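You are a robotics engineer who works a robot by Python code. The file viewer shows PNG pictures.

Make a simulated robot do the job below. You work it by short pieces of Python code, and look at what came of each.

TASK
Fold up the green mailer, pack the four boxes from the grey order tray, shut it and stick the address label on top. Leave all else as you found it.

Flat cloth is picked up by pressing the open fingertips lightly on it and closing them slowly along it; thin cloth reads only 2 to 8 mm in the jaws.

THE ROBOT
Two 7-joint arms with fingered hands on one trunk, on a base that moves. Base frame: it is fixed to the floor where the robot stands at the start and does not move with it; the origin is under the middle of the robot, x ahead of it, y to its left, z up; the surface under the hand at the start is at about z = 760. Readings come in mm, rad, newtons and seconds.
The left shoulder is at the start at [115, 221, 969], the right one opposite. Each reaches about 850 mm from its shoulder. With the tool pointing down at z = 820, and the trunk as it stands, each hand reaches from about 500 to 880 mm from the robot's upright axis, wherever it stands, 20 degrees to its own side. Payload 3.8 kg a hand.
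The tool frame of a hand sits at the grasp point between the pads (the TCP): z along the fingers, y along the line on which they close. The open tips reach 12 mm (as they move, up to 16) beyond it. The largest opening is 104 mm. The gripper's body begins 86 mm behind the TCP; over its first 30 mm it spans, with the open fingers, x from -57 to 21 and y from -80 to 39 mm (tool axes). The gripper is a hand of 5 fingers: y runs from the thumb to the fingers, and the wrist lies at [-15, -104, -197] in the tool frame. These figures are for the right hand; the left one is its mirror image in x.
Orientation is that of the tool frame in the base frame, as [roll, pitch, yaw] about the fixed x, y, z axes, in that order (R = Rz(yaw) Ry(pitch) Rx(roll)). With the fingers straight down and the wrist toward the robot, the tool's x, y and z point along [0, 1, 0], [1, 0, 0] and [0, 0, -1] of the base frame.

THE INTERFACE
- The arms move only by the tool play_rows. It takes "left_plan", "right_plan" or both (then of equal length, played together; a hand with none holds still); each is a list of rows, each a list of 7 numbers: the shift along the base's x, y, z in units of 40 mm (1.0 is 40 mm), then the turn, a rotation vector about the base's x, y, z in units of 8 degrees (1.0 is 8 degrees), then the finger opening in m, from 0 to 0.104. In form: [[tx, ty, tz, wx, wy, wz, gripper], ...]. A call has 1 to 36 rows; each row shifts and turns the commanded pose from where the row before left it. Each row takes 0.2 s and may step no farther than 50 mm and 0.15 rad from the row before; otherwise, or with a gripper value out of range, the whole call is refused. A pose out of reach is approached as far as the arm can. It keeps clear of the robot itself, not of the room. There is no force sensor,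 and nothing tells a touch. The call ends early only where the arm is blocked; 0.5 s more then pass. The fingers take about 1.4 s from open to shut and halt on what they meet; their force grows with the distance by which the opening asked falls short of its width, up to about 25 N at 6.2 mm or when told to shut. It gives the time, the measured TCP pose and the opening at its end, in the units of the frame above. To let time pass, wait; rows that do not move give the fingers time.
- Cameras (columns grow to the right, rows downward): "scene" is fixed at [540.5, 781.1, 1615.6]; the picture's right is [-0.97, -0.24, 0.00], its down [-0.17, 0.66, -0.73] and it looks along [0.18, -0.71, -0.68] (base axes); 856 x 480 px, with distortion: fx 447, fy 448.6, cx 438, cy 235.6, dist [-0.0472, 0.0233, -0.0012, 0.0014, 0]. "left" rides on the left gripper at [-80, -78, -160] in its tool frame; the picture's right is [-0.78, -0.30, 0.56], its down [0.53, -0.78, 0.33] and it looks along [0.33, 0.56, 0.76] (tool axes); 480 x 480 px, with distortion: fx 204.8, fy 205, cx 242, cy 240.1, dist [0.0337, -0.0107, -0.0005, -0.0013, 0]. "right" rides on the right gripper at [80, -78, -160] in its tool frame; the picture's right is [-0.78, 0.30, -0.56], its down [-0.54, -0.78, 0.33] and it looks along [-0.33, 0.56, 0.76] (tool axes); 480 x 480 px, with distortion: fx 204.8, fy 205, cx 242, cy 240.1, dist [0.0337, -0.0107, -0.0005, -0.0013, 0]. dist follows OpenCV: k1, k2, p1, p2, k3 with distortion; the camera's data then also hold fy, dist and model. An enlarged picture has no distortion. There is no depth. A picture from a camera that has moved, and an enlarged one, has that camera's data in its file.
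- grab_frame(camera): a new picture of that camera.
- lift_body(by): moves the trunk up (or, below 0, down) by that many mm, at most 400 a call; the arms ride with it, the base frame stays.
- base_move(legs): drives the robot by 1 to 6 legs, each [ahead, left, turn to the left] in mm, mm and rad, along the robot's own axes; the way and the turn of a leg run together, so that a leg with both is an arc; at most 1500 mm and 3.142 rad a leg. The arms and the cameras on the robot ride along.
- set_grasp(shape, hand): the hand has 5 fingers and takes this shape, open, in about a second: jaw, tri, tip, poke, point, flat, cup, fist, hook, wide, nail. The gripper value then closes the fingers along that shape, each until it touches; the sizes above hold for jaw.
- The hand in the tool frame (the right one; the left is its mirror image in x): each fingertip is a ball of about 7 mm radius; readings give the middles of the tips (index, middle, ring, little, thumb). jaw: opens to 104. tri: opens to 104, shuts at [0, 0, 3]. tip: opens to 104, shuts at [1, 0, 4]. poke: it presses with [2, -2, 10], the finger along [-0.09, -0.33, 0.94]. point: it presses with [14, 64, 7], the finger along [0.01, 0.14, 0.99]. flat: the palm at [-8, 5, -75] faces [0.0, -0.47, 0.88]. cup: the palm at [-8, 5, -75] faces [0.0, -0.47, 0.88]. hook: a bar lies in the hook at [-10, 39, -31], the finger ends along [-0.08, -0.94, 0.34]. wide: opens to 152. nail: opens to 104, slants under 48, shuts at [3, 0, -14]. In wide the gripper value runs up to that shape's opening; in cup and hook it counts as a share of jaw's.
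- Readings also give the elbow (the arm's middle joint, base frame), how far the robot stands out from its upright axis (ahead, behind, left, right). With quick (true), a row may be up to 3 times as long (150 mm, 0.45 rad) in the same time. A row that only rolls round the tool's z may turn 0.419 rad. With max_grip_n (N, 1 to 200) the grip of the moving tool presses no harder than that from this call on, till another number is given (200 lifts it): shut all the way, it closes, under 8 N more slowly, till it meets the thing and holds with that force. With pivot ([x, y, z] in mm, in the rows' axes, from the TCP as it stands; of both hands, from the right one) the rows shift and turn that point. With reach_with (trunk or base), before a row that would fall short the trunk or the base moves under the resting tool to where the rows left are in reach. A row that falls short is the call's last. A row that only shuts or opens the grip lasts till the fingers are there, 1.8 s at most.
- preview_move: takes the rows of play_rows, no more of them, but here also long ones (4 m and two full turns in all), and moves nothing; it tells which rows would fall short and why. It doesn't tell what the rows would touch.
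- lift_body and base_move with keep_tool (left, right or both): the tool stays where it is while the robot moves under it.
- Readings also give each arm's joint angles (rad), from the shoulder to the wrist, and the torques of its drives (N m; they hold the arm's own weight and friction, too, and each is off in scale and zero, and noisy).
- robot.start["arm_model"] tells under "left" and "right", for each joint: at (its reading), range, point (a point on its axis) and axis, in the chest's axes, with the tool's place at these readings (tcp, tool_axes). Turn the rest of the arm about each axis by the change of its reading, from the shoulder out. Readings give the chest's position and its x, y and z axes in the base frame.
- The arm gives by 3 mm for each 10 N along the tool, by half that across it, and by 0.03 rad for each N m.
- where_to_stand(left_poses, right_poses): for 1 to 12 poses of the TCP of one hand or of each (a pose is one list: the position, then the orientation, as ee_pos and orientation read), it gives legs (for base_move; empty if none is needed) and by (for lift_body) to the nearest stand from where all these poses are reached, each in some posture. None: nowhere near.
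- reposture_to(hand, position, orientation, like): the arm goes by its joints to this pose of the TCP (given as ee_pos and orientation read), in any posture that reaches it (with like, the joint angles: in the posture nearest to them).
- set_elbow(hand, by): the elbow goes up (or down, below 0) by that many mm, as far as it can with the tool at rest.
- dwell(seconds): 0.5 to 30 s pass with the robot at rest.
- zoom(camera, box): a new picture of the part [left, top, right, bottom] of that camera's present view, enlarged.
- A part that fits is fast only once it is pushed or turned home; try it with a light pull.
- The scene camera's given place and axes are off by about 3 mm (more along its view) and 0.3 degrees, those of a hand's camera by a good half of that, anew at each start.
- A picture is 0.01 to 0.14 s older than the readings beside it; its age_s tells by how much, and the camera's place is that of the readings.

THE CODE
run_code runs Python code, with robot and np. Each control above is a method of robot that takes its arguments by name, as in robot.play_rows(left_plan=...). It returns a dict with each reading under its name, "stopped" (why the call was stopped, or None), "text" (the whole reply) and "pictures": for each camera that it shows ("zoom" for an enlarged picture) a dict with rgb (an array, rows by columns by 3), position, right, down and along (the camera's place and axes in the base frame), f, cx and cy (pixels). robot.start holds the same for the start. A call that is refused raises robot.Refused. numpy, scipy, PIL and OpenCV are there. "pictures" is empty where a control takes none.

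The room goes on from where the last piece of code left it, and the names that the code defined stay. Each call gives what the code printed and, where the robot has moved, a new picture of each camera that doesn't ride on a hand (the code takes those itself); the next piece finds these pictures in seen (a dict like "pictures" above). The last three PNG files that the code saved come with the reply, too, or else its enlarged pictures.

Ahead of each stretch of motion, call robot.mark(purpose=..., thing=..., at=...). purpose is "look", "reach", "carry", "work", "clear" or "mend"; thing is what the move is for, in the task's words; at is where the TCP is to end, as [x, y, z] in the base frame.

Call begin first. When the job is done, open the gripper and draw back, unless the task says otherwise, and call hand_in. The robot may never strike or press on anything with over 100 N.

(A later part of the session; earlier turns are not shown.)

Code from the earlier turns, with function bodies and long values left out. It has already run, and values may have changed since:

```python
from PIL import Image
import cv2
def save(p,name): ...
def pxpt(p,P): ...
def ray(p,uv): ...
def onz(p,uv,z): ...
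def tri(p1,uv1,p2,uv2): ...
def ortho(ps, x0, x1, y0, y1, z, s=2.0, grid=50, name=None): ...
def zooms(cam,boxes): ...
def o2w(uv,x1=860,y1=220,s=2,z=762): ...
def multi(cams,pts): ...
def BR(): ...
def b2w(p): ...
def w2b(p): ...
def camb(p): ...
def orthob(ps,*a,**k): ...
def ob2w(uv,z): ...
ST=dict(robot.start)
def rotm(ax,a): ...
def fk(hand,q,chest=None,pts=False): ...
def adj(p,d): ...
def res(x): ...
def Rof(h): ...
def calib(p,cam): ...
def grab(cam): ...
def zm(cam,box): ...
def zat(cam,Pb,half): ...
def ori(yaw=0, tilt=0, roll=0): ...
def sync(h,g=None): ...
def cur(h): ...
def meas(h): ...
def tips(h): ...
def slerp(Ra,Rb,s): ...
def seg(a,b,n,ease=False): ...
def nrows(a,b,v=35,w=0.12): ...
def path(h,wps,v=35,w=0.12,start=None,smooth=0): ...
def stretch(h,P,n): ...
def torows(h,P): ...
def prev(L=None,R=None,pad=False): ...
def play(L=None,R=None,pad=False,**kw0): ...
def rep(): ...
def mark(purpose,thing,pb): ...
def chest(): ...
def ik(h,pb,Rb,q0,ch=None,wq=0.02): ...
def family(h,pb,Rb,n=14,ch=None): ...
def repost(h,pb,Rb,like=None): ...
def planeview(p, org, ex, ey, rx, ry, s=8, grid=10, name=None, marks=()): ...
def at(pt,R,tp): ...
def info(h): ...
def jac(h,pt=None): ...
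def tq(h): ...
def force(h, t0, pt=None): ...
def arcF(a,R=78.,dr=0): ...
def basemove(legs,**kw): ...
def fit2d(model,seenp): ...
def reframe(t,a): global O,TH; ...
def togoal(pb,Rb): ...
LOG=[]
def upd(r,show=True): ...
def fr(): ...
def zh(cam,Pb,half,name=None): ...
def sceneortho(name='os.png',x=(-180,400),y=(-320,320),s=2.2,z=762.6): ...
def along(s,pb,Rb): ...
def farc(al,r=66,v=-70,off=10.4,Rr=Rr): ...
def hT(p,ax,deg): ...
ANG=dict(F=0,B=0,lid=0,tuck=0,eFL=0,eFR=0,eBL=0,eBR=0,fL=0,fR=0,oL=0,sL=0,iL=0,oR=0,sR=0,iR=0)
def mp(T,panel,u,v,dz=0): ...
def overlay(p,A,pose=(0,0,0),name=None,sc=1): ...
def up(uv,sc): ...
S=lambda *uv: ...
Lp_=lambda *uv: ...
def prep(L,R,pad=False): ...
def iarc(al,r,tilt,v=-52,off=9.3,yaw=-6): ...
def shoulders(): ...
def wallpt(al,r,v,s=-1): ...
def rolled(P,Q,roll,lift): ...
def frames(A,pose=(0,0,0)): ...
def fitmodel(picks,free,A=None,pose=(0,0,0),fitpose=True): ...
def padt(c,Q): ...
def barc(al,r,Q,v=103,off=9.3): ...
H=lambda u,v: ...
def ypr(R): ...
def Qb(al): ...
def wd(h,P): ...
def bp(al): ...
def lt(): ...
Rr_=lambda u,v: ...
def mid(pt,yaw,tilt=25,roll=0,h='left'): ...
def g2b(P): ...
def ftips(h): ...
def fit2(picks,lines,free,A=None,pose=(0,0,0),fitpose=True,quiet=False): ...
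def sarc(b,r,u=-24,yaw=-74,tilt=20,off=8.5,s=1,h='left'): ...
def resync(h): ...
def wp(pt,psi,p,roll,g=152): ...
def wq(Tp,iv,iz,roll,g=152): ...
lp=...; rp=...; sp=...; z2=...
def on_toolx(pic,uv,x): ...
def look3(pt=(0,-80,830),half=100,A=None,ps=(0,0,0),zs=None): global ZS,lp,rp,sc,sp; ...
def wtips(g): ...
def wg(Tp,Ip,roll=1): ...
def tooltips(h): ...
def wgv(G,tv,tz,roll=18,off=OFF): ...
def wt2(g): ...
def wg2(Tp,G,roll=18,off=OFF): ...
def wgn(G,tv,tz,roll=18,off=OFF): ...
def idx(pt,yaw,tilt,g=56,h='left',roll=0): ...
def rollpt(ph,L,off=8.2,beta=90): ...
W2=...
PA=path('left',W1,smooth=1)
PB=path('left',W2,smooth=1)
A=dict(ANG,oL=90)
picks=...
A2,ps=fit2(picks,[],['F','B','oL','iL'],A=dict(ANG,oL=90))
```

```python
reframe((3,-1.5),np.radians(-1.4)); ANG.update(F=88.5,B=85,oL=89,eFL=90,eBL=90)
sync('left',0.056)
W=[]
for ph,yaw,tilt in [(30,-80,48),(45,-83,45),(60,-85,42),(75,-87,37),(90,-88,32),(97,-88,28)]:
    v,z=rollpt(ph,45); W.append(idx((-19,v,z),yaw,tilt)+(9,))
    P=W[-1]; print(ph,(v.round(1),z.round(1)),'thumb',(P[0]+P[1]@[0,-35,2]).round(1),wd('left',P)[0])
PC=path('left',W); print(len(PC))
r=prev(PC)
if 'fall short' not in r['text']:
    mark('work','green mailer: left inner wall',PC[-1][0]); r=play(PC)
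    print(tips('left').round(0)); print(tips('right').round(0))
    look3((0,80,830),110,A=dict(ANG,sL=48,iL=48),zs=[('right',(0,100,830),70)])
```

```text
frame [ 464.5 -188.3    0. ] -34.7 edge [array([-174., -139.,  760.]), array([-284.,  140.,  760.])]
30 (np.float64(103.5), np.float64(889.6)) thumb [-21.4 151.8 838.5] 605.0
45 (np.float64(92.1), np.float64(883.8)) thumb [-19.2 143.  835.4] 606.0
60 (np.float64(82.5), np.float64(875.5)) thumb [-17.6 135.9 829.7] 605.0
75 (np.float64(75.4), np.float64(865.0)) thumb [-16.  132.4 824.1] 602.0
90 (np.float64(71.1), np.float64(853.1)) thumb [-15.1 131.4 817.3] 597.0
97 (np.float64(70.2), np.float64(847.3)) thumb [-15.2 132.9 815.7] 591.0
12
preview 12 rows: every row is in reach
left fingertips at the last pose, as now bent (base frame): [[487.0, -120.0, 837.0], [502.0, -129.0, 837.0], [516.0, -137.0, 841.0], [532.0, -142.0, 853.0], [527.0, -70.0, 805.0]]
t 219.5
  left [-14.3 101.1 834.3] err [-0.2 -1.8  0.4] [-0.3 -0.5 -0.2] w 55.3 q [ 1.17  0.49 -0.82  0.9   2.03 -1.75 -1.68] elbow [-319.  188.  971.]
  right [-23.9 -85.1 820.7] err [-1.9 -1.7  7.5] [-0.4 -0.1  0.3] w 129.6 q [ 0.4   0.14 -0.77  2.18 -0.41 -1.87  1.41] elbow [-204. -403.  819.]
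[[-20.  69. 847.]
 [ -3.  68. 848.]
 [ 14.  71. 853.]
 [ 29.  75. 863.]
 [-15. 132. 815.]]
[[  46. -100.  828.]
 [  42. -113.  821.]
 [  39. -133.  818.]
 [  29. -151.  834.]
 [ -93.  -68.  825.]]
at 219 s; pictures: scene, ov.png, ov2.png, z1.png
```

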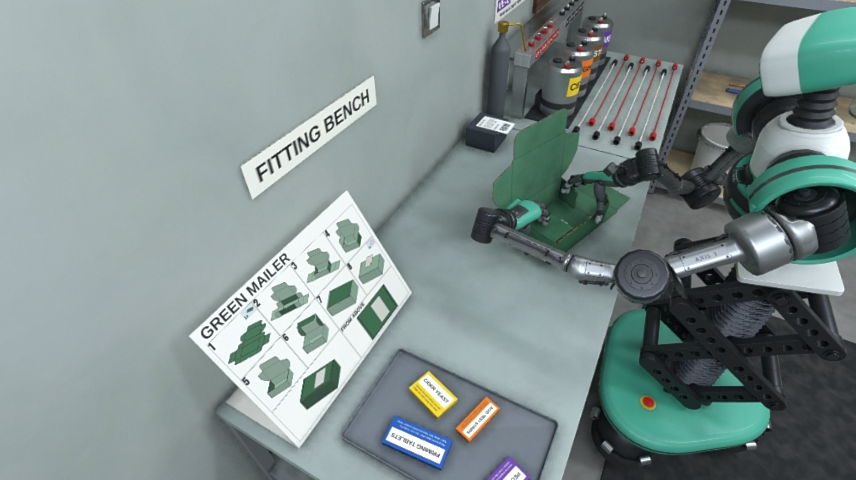

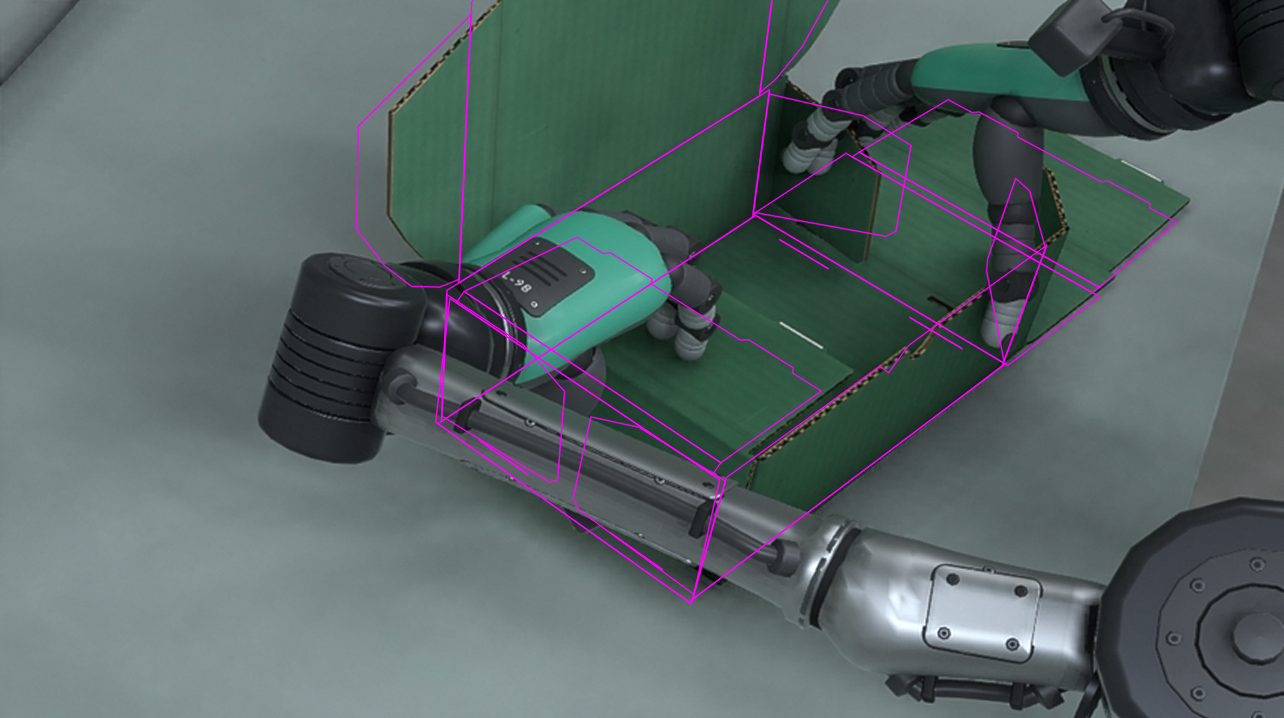

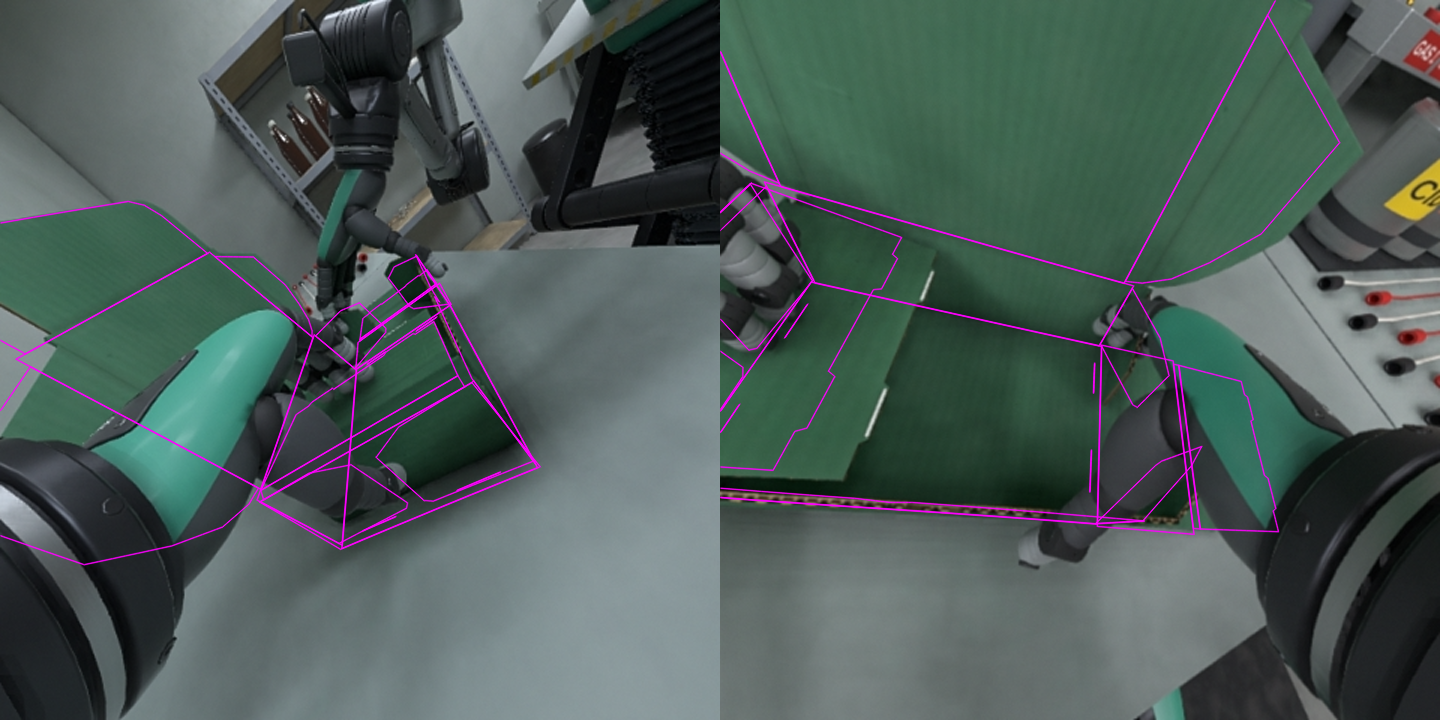

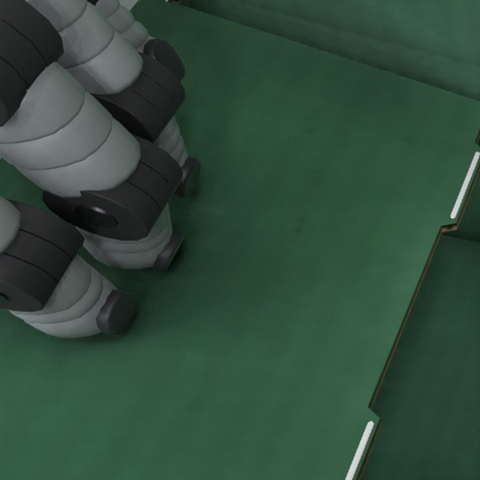

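```python
picks=[(sp,S(852,371),'iL',-70.7,281.3),(sp,S(753,461),'F',-154.5,118),(sp,S(918,355),'F',-144,0),(sp,S(1190,201),'iR',-70.7,-281.3),
 (sp,S(391,112),'fL',273,178),(sp,S(389,214),'fL',220,178),(sp,S(789,78),'eBR',152.5,-118),(sp,S(878,180),'eBR',136.5,-190),(sp,S(868,258),'eBR',84,-190),(sp,S(1063,228),'eFR',-149,-165),(sp,S(1050,172),'eFR',-136.5,-190),
 (lp,S(508,441),'oL',-78,120.5),(rp,Rr_(1361,148),'fR',273,-178),(rp,Rr_(935,251),'iL',70.7,281.3),(rp,Rr_(845,479),'iL',-70.7,281.3)]
A2,ps=fit2(picks,[],['F','B','oL','iL','eBR','eFR'],A=dict(ANG,oL=90,sL=48,iL=48),pose=(0,-18,0))
Image.fromarray(overlay(sp,A2,ps,sc=1.5)).save('ov.png'); Image.fromarray(np.hstack([overlay(lp,A2,ps,sc=1.5),overlay(rp,A2,ps,sc=1.5)])).save('ov2.png')
z=zh('left',(-20,100,820),110); z2=zh('scene',(20,-130,820),40); Image.fromarray(np.hstack([z['rgb'],z2['rgb']])).save('z1.png')
```

```text
pose [ -0.1 -17.7   0.6] {'F': 87.9, 'B': 85.1, 'oL': 92.2, 'iL': 46.6, 'eBR': 103.6, 'eFR': 34.6} res [ 0.8  1.8  1.6  1.9  0.7  1.   1.1  3.1  1.5 25.4  4.3 11.4  2.2  1.8
  1.2] []
Traceback (most recent call last):
  File "code133", line 6, in <module>
    z=zh('left',(-20,100,820),110); z2=zh('scene',(20,-130,820),40); Image.fromarray(np.hstack([z['rgb'],z2['rgb']])).save('z1.png')
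                                                                                     ~~~~~~~~~^^^^^^^^^^^^^^^^^^^^^^
ValueError: all the input array dimensions except for the concatenation axis must match exactly, but along dimension 0, the array at index 0 has size 480 and the array at index 1 has size 479
at 219 s; pictures: ov.png, ov2.png
```

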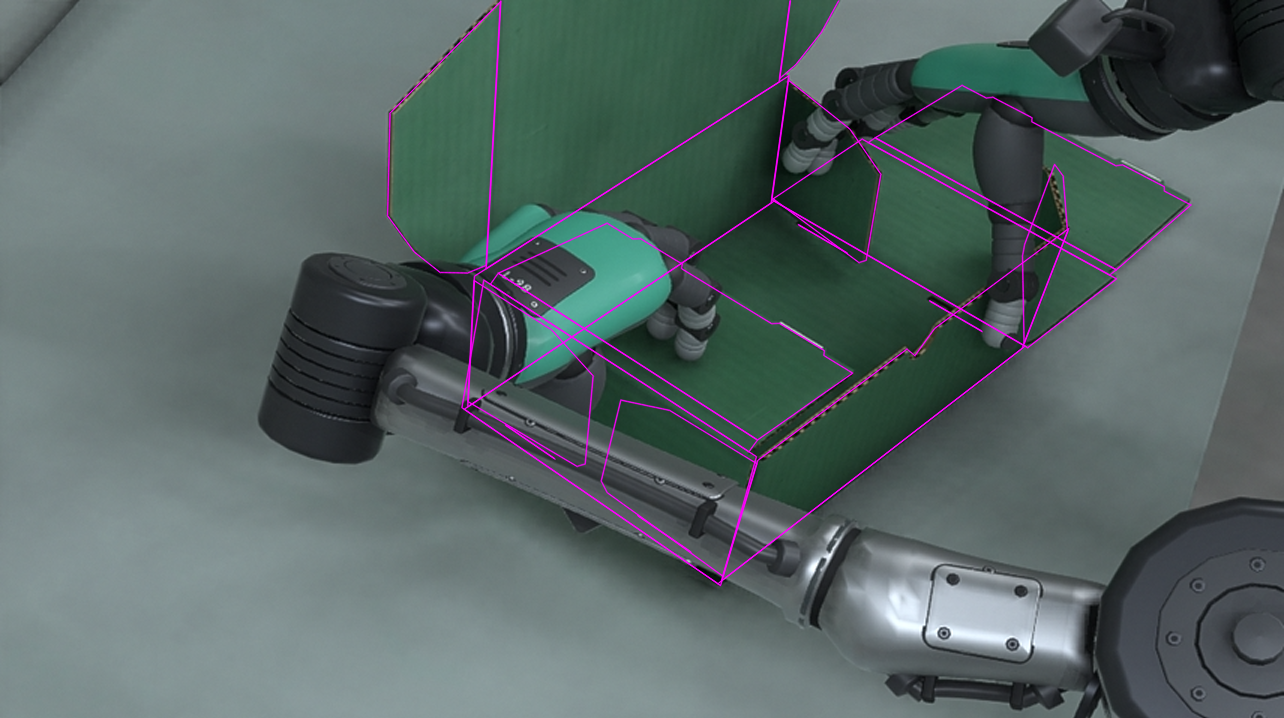

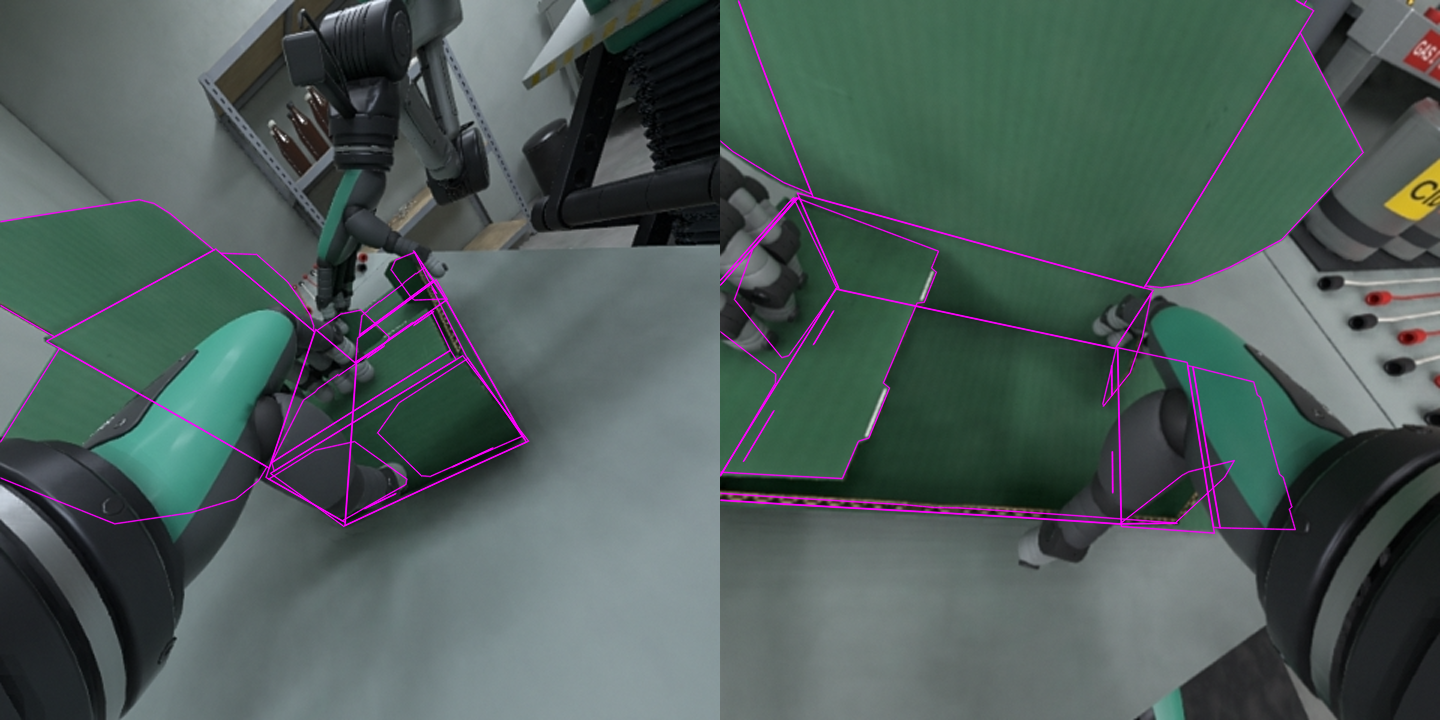

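```python
reframe((-0.1,-17.7),np.radians(0.6)); ANG.update(F=88,B=85,oL=91,eBR=103,eFR=42)
sync('left',0.056); print(tips('left').round(1))
PD=[]
for ph,L_,tilt,tv in [(100,28,26,142),(106,29,24,135),(114,29,20.5,131),(124,29,16,129.5),(135,29,12,129.5),(146,28,8,129.5),(156,28,5,129.5),(166,27,2,129.5)]:
    v,z=rollpt(ph,L_); g=(tv-v)/np.cos(np.radians(tilt))-14
    P=idx((-19,v,z),-89,tilt,g); PD.append(P); print(ph,(v.round(1),z.round(1)),round(g,1),P[0].round(1),'thumb',(P[0]+P[1]@[0,-g/2-7,2]).round(1),wd('left',P)[0])
r=prev(PD)
if 'fall short' not in r['text']:
    mark('work','green mailer: left inner wall',PD[-1][0]); r=play(PD,max_grip_n=10)
    print(tips('left').round(0)); print(tips('right').round(0)); print(r['text'][:300])
    look3((0,80,830),110,A=dict(ANG,sL=83,iL=83),zs=[('right',(0,110,800),70)])
```

```text
frame [ 454.3 -202.8    0. ] -34.1 edge [array([-175., -120.,  760.]), array([-283.,  160.,  760.])]
[[-18.5  86.8 846.7]
 [ -1.9  86.  847.7]
 [ 14.6  88.1 852.5]
 [ 30.3  92.7 862.9]
 [-13.6 149.6 814.6]]
100 (np.float64(86.8), np.float64(847.7)) 47.5 [-13.5 116.  837.4] thumb [-14.  142.8 822.1] 585.0
106 (np.float64(85.4), np.float64(844.1)) 40.3 [-13.5 111.7 836.3] thumb [-13.9 135.7 823.4] 580.0
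114 (np.float64(85.5), np.float64(839.6)) 34.6 [-13.4 109.6 834.3] thumb [-13.8 131.6 824. ] 573.0
124 (np.float64(86.4), np.float64(834.0)) 30.8 [-13.4 109.  831.2] thumb [-13.8 130.  823.1] 566.0
135 (np.float64(88.5), np.float64(828.2)) 27.9 [-13.4 109.8 827.2] thumb [-13.7 129.9 820.9] 560.0
146 (np.float64(92.1), np.float64(823.7)) 23.8 [-13.3 111.4 824.5] thumb [-13.7 129.8 819.9] 555.0
156 (np.float64(95.6), np.float64(819.5)) 20.1 [-13.3 112.9 821.5] thumb [-13.6 129.7 818.1] 551.0
166 (np.float64(99.9), np.float64(817.0)) 15.7 [-13.3 114.9 820. ] thumb [-13.5 129.7 817.5] 548.0
preview 8 rows: every row is in reach
left fingertips at the last pose, as now bent (base frame): [[484.0, -124.0, 807.0], [497.0, -135.0, 807.0], [511.0, -144.0, 811.0], [524.0, -153.0, 823.0], [527.0, -69.0, 806.0]]
t 221.6
  left [-12.5 114.8 818.8] err [ 0.7 -0.1 -1.2] [-0.1 -0.1  0.2] w 34.4 q [ 1.23  0.58 -0.99  1.26  1.75 -1.58 -1.43] elbow [-331.  230.  985.]
  right [-24.5 -67.  820.6] err [-1.9 -1.5  7.4] [-0.5 -0.   0.3] w 129.0 q [ 0.4   0.14 -0.77  2.18 -0.41 -1.87  1.41] elbow [-209. -379.  820.]
[[-18.  90. 816.]
 [ -1.  89. 816.]
 [ 14.  91. 819.]
 [ 31.  94. 831.]
 [-14. 135. 816.]]
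[[  45.  -82.  828.]
 [  41.  -95.  821.]
 [  38. -114.  819.]
 [  28. -133.  834.]
 [ -93.  -49.  825.]]
time_s: 221.6
left_ee_pos: [508.3, -100.7, 818.8]
left_orientation: [3.105, -0.002, -0.574]
left_width: 34.4
left_shape: jaw
left_fingertips: [[-6.0, 24.2, 3.6], [11.0, 25.7, 3.4], [26.1, 24.2, 0.4], [43.0, 22.2, -11.6], [-1.4, -20.0, 2.3]]
left_joint angles: [1.232, 0.585, -0.988, 1.258, 1.751, -1.
at 222 s; pictures: scene, ov.png, ov2.png, z1.png
```

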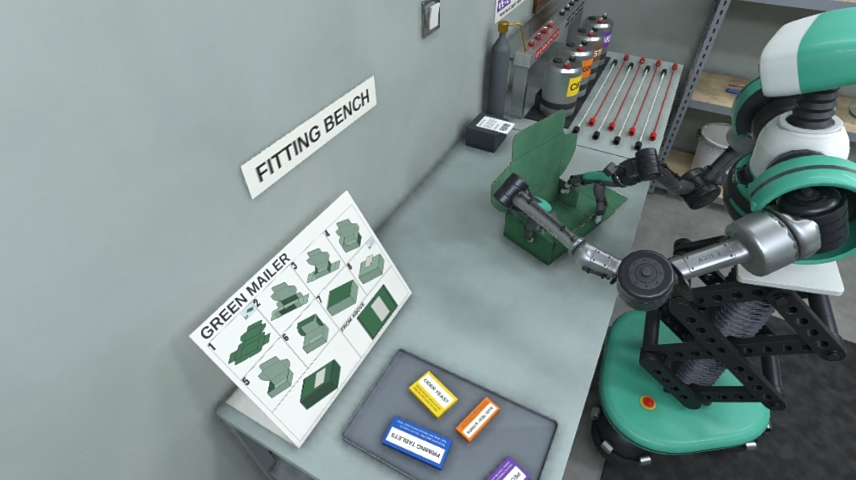

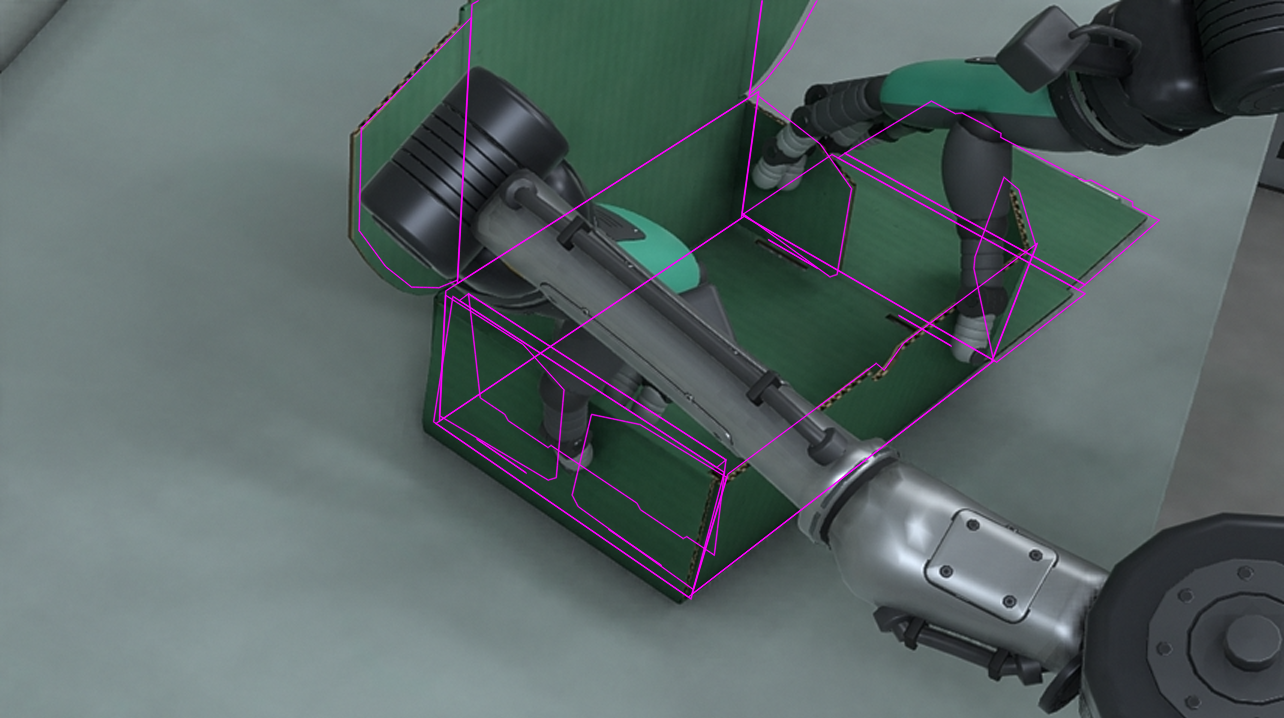

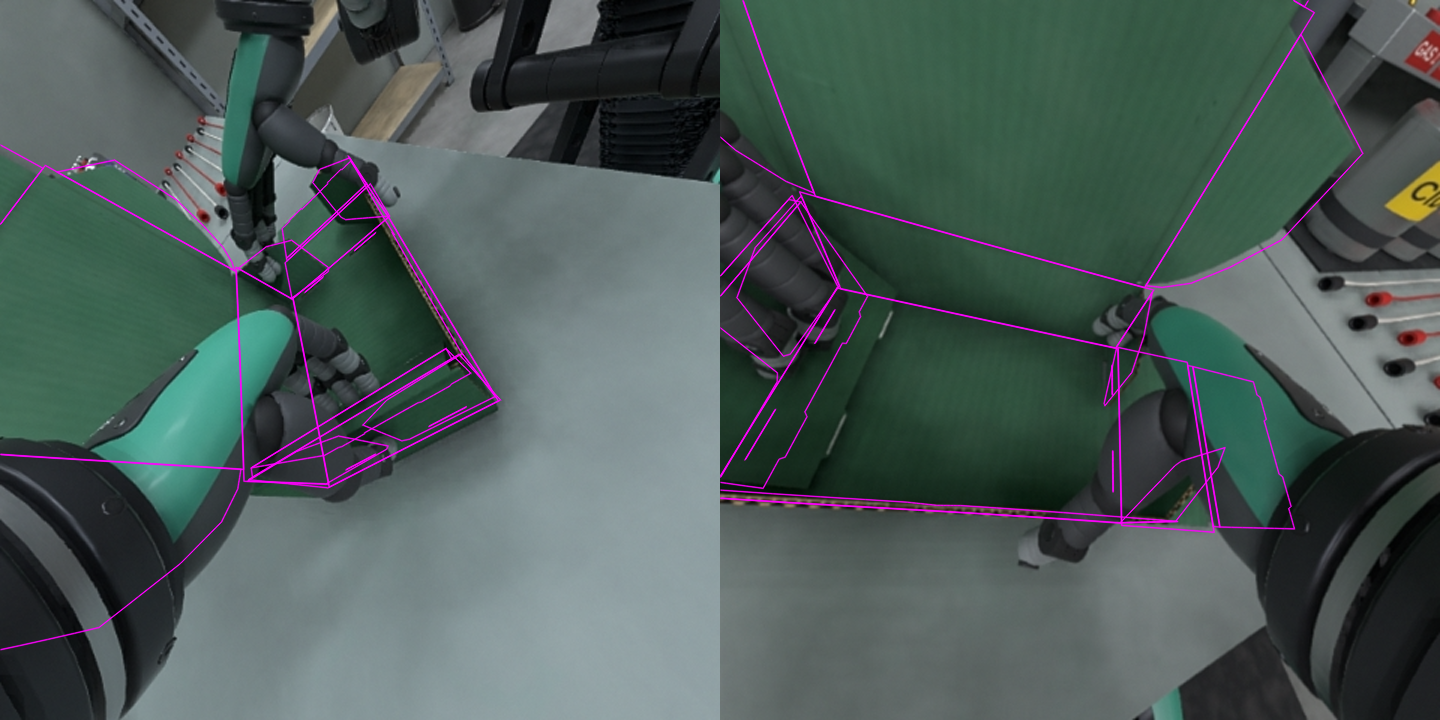

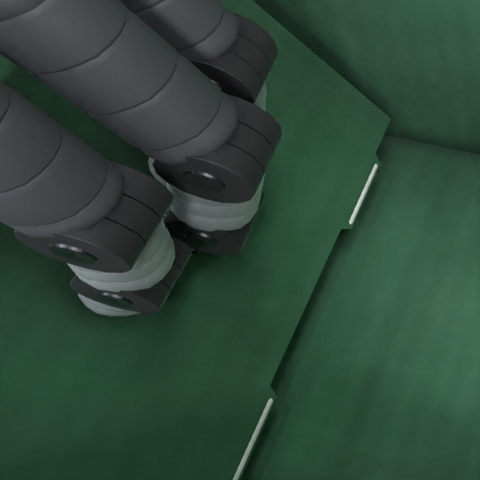

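```python
p,R,g=cur('left')
r=play([(p,R,0)],max_grip_n=15)
print(tips('left').round(0)); print(r['text'][:200]); print([k for k in r if k not in LOG[0] ])
look3((0,80,830),110,A=dict(ANG,sL=90,iL=90),ps=(0,7,0),zs=[('right',(0,110,790),70)])
```

```text
t 222.9
  left [-13.3 116.7 818.9] err [-0.1  1.8 -1.1] [0.1 0.  0.3] w 28.7 q [ 1.23  0.58 -0.99  1.26  1.75 -1.58 -1.44] elbow [-331.  230.  985.]
  right [-24.5 -67.  820.4] err [-1.9 -1.5  7.2] [-0.6  0.2  0.4] w 130.5 q [ 0.4   0.14 -0.77  2.18 -0.4  -1.87  1.4 ] elbow [-209. -379.  820.]
[[-19.  95. 816.]
 [ -1.  95. 817.]
 [ 14.  97. 820.]
 [ 30.  99. 832.]
 [-14. 136. 817.]]
time_s: 222.9
left_ee_pos: [508.7, -98.7, 818.9]
left_orientation: [3.108, 0.0, -0.573]
left_width: 28.7
left_shape: jaw
left_fingertips: [[-6.4, 21.2, 4.1], [11.7, 22.2, 2.8], [26.7, 20.6, -0.3], [42
['text', 'pictures']
at 223 s; pictures: scene, ov.png, ov2.png, z1.png
```

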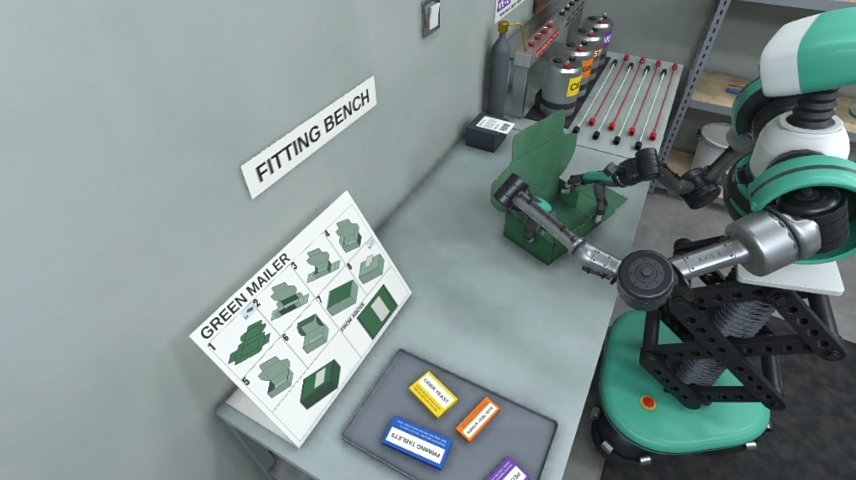

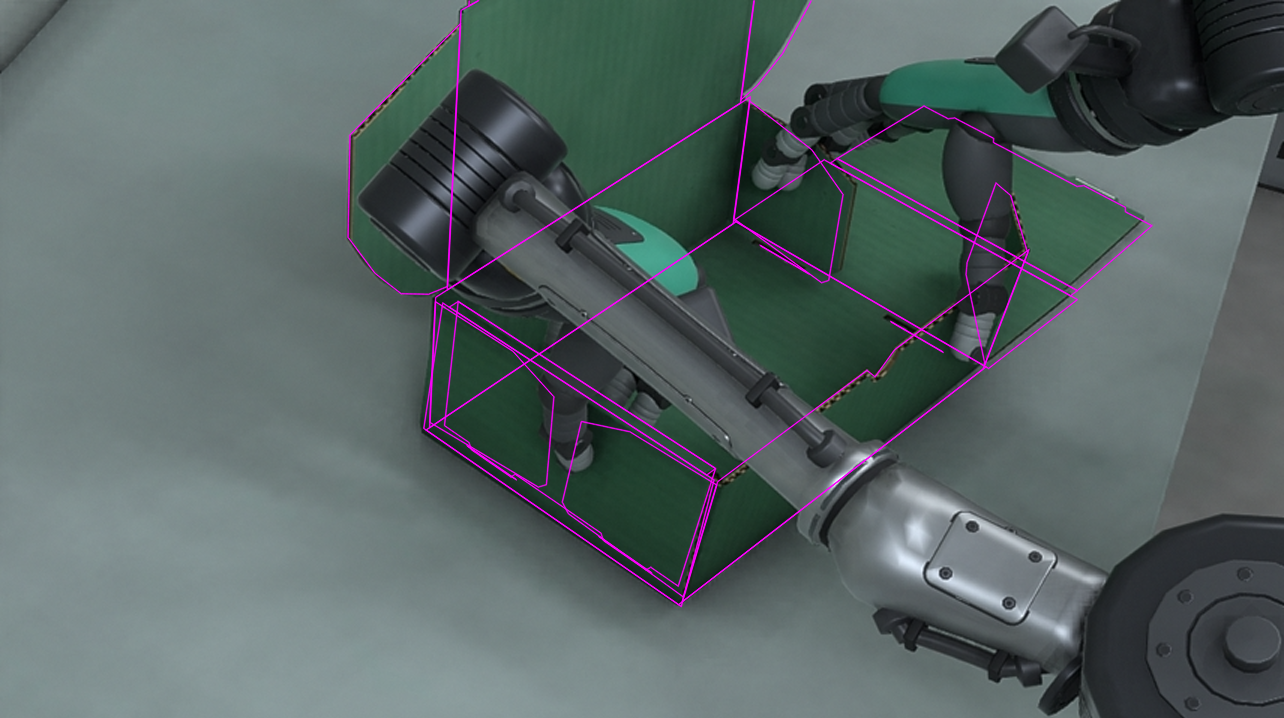

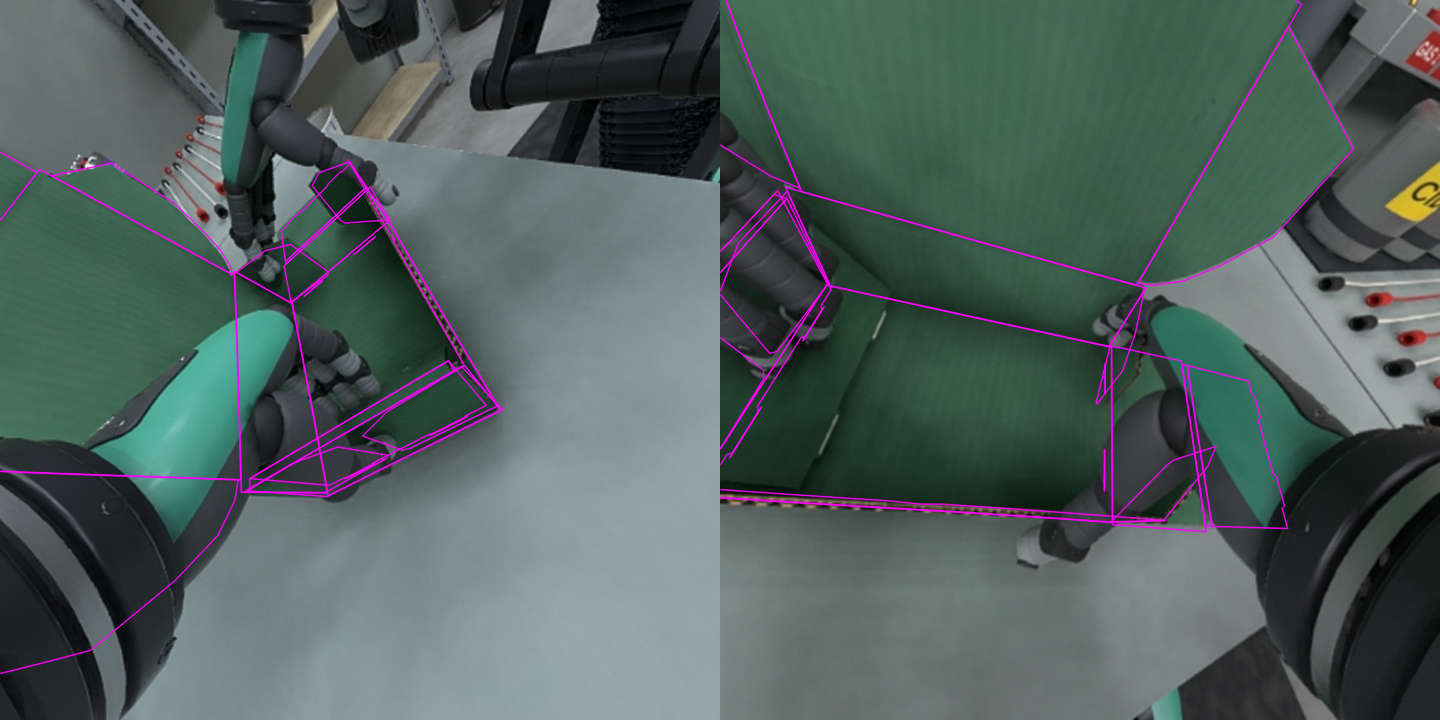

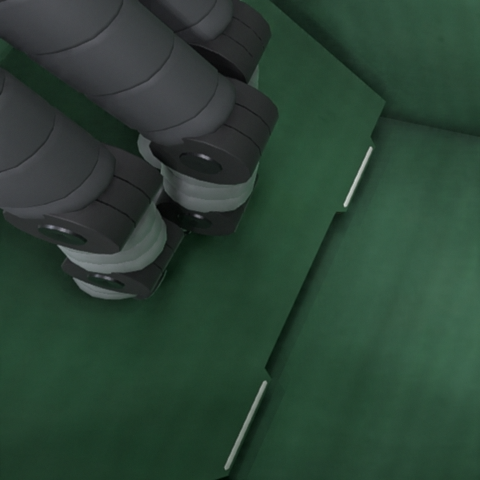

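```python
Z=ZS[0]
picks=[(Z,(384,104),'iL',70.7,281.3),(Z,(373,146),'iL',53,284.6),(Z,(346,208),'iL',28,284.6),(Z,(267,381),'iL',-28,284.6),(Z,(228,469),'iL',-53,284.6),
 (sp,S(351,134),'fL',273,178),(sp,S(350,237),'fL',220,178),(sp,S(680,604),'oL',-78,120.5),(sp,S(423,428),'oL',78,120.5),(sp,S(875,378),'F',-144,0),(sp,S(1144,217),'iR',-70.7,-281.3),(rp,Rr_(1353,148),'fR',273,-178)]
A2,ps=fit2(picks,[],['F','B','sL','iL'],A=dict(ANG,oL=90,sL=75,iL=75),pose=(0,7,0))
T=frames(A2,ps); print([mp(T,'iL',u,v).round(1) for u,v in ((53,284.6),(-53,284.6),(70.7,281.3),(-70.7,281.3),(0,205.6))])
def big(ps_,name,h=720):
    ims=[np.asarray(p['rgb']) if isinstance(p,dict) else p for p in ps_]
    Image.fromarray(np.hstack([cv2.resize(i,(int(i.shape[1]*h/i.shape[0]),h),interpolation=cv2.INTER_CUBIC) for i in ims])).save(name)
z1=zh('left',(-70,115,830),45); z2=zh('right',(70,115,815),45); z3=zh('scene',(-70,120,820),25)
big([z1,z2],'z1.png'); big([z3],'z2.png')
z4=zh('right',(-50,90,780),50); z5=zh('left',(-20,115,825),55); big([z4,z5],'z3.png')
```

```text
pose [2.2 6.1 0.5] {'F': 86.0, 'B': 85.6, 'sL': 116.4, 'iL': 28.3} res [0.6 0.8 0.6 1.1 0.3 0.9 0.4 0.6 0.8 1.5 1.6 0.9] []
[array([ 54.5,  75.9, 773.2]), array([-51.5,  74.9, 773.2]), array([ 72.2,  78. , 775.9]), array([-69.2,  76.7, 775.9]), array([  1.1, 121. , 837.7])]
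at 223 s; pictures: z1.png, z2.png, z3.png
```

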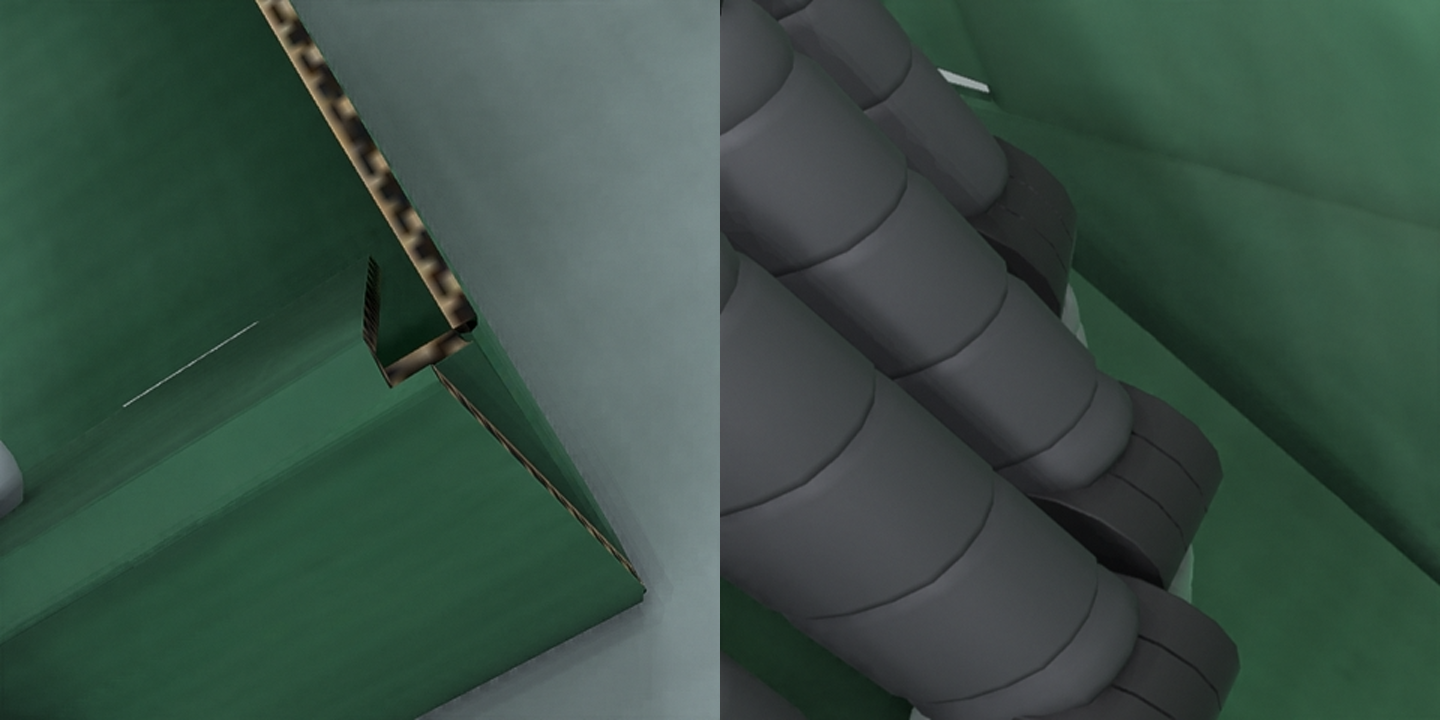

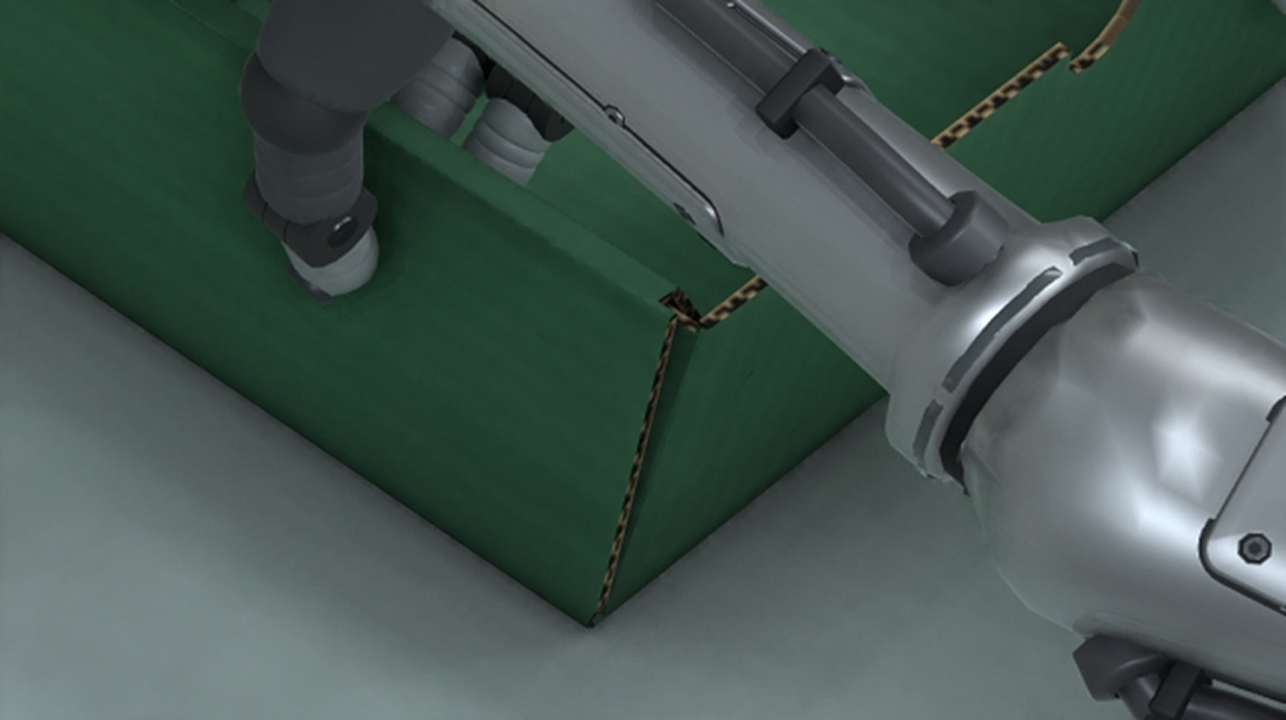

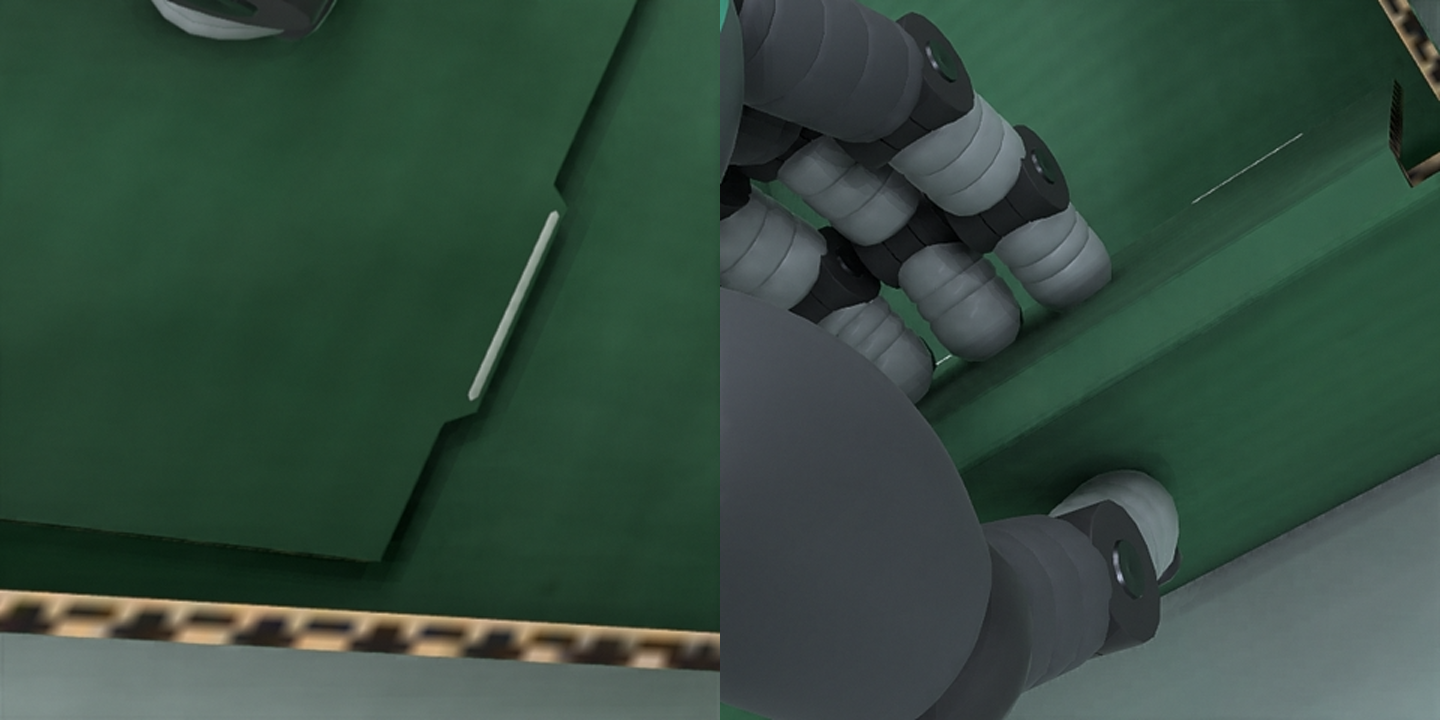

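```python
p,R,g=cur('left')
r=play([(p,R,0)]*3,max_grip_n=200)
print(tips('left').round(0)); print(ST['left_fingertips'])
look3((0,80,830),110,A=dict(ANG,sL=90,iL=90),ps=(1,7,0),zs=[('right',(0,110,790),70)])
```

```text
t 224.0
  left [-14.4 118.  818.1] err [-1.2  3.1 -1.9] [0.1 0.1 0.3] w 22.9 q [ 1.23  0.58 -0.99  1.25  1.75 -1.58 -1.44] elbow [-330.  228.  986.]
  right [-24.1 -67.2 820.5] err [-1.5 -1.7  7.3] [-0.6  0.1  0.2] w 130.4 q [ 0.4   0.14 -0.77  2.18 -0.41 -1.87  1.4 ] elbow [-207. -379.  824.]
[[-20. 101. 815.]
 [ -4. 100. 815.]
 [ 13. 101. 819.]
 [ 29. 104. 830.]
 [-16. 132. 816.]]
[[-6.0, 16.8, 4.1], [10.5, 18.0, 4.0], [27.0, 17.5, 0.1], [42.8, 15.8, -11.6], [-1.0, -14.1, 2.0]]
at 224 s; pictures: scene, ov.png, ov2.png, z1.png
```

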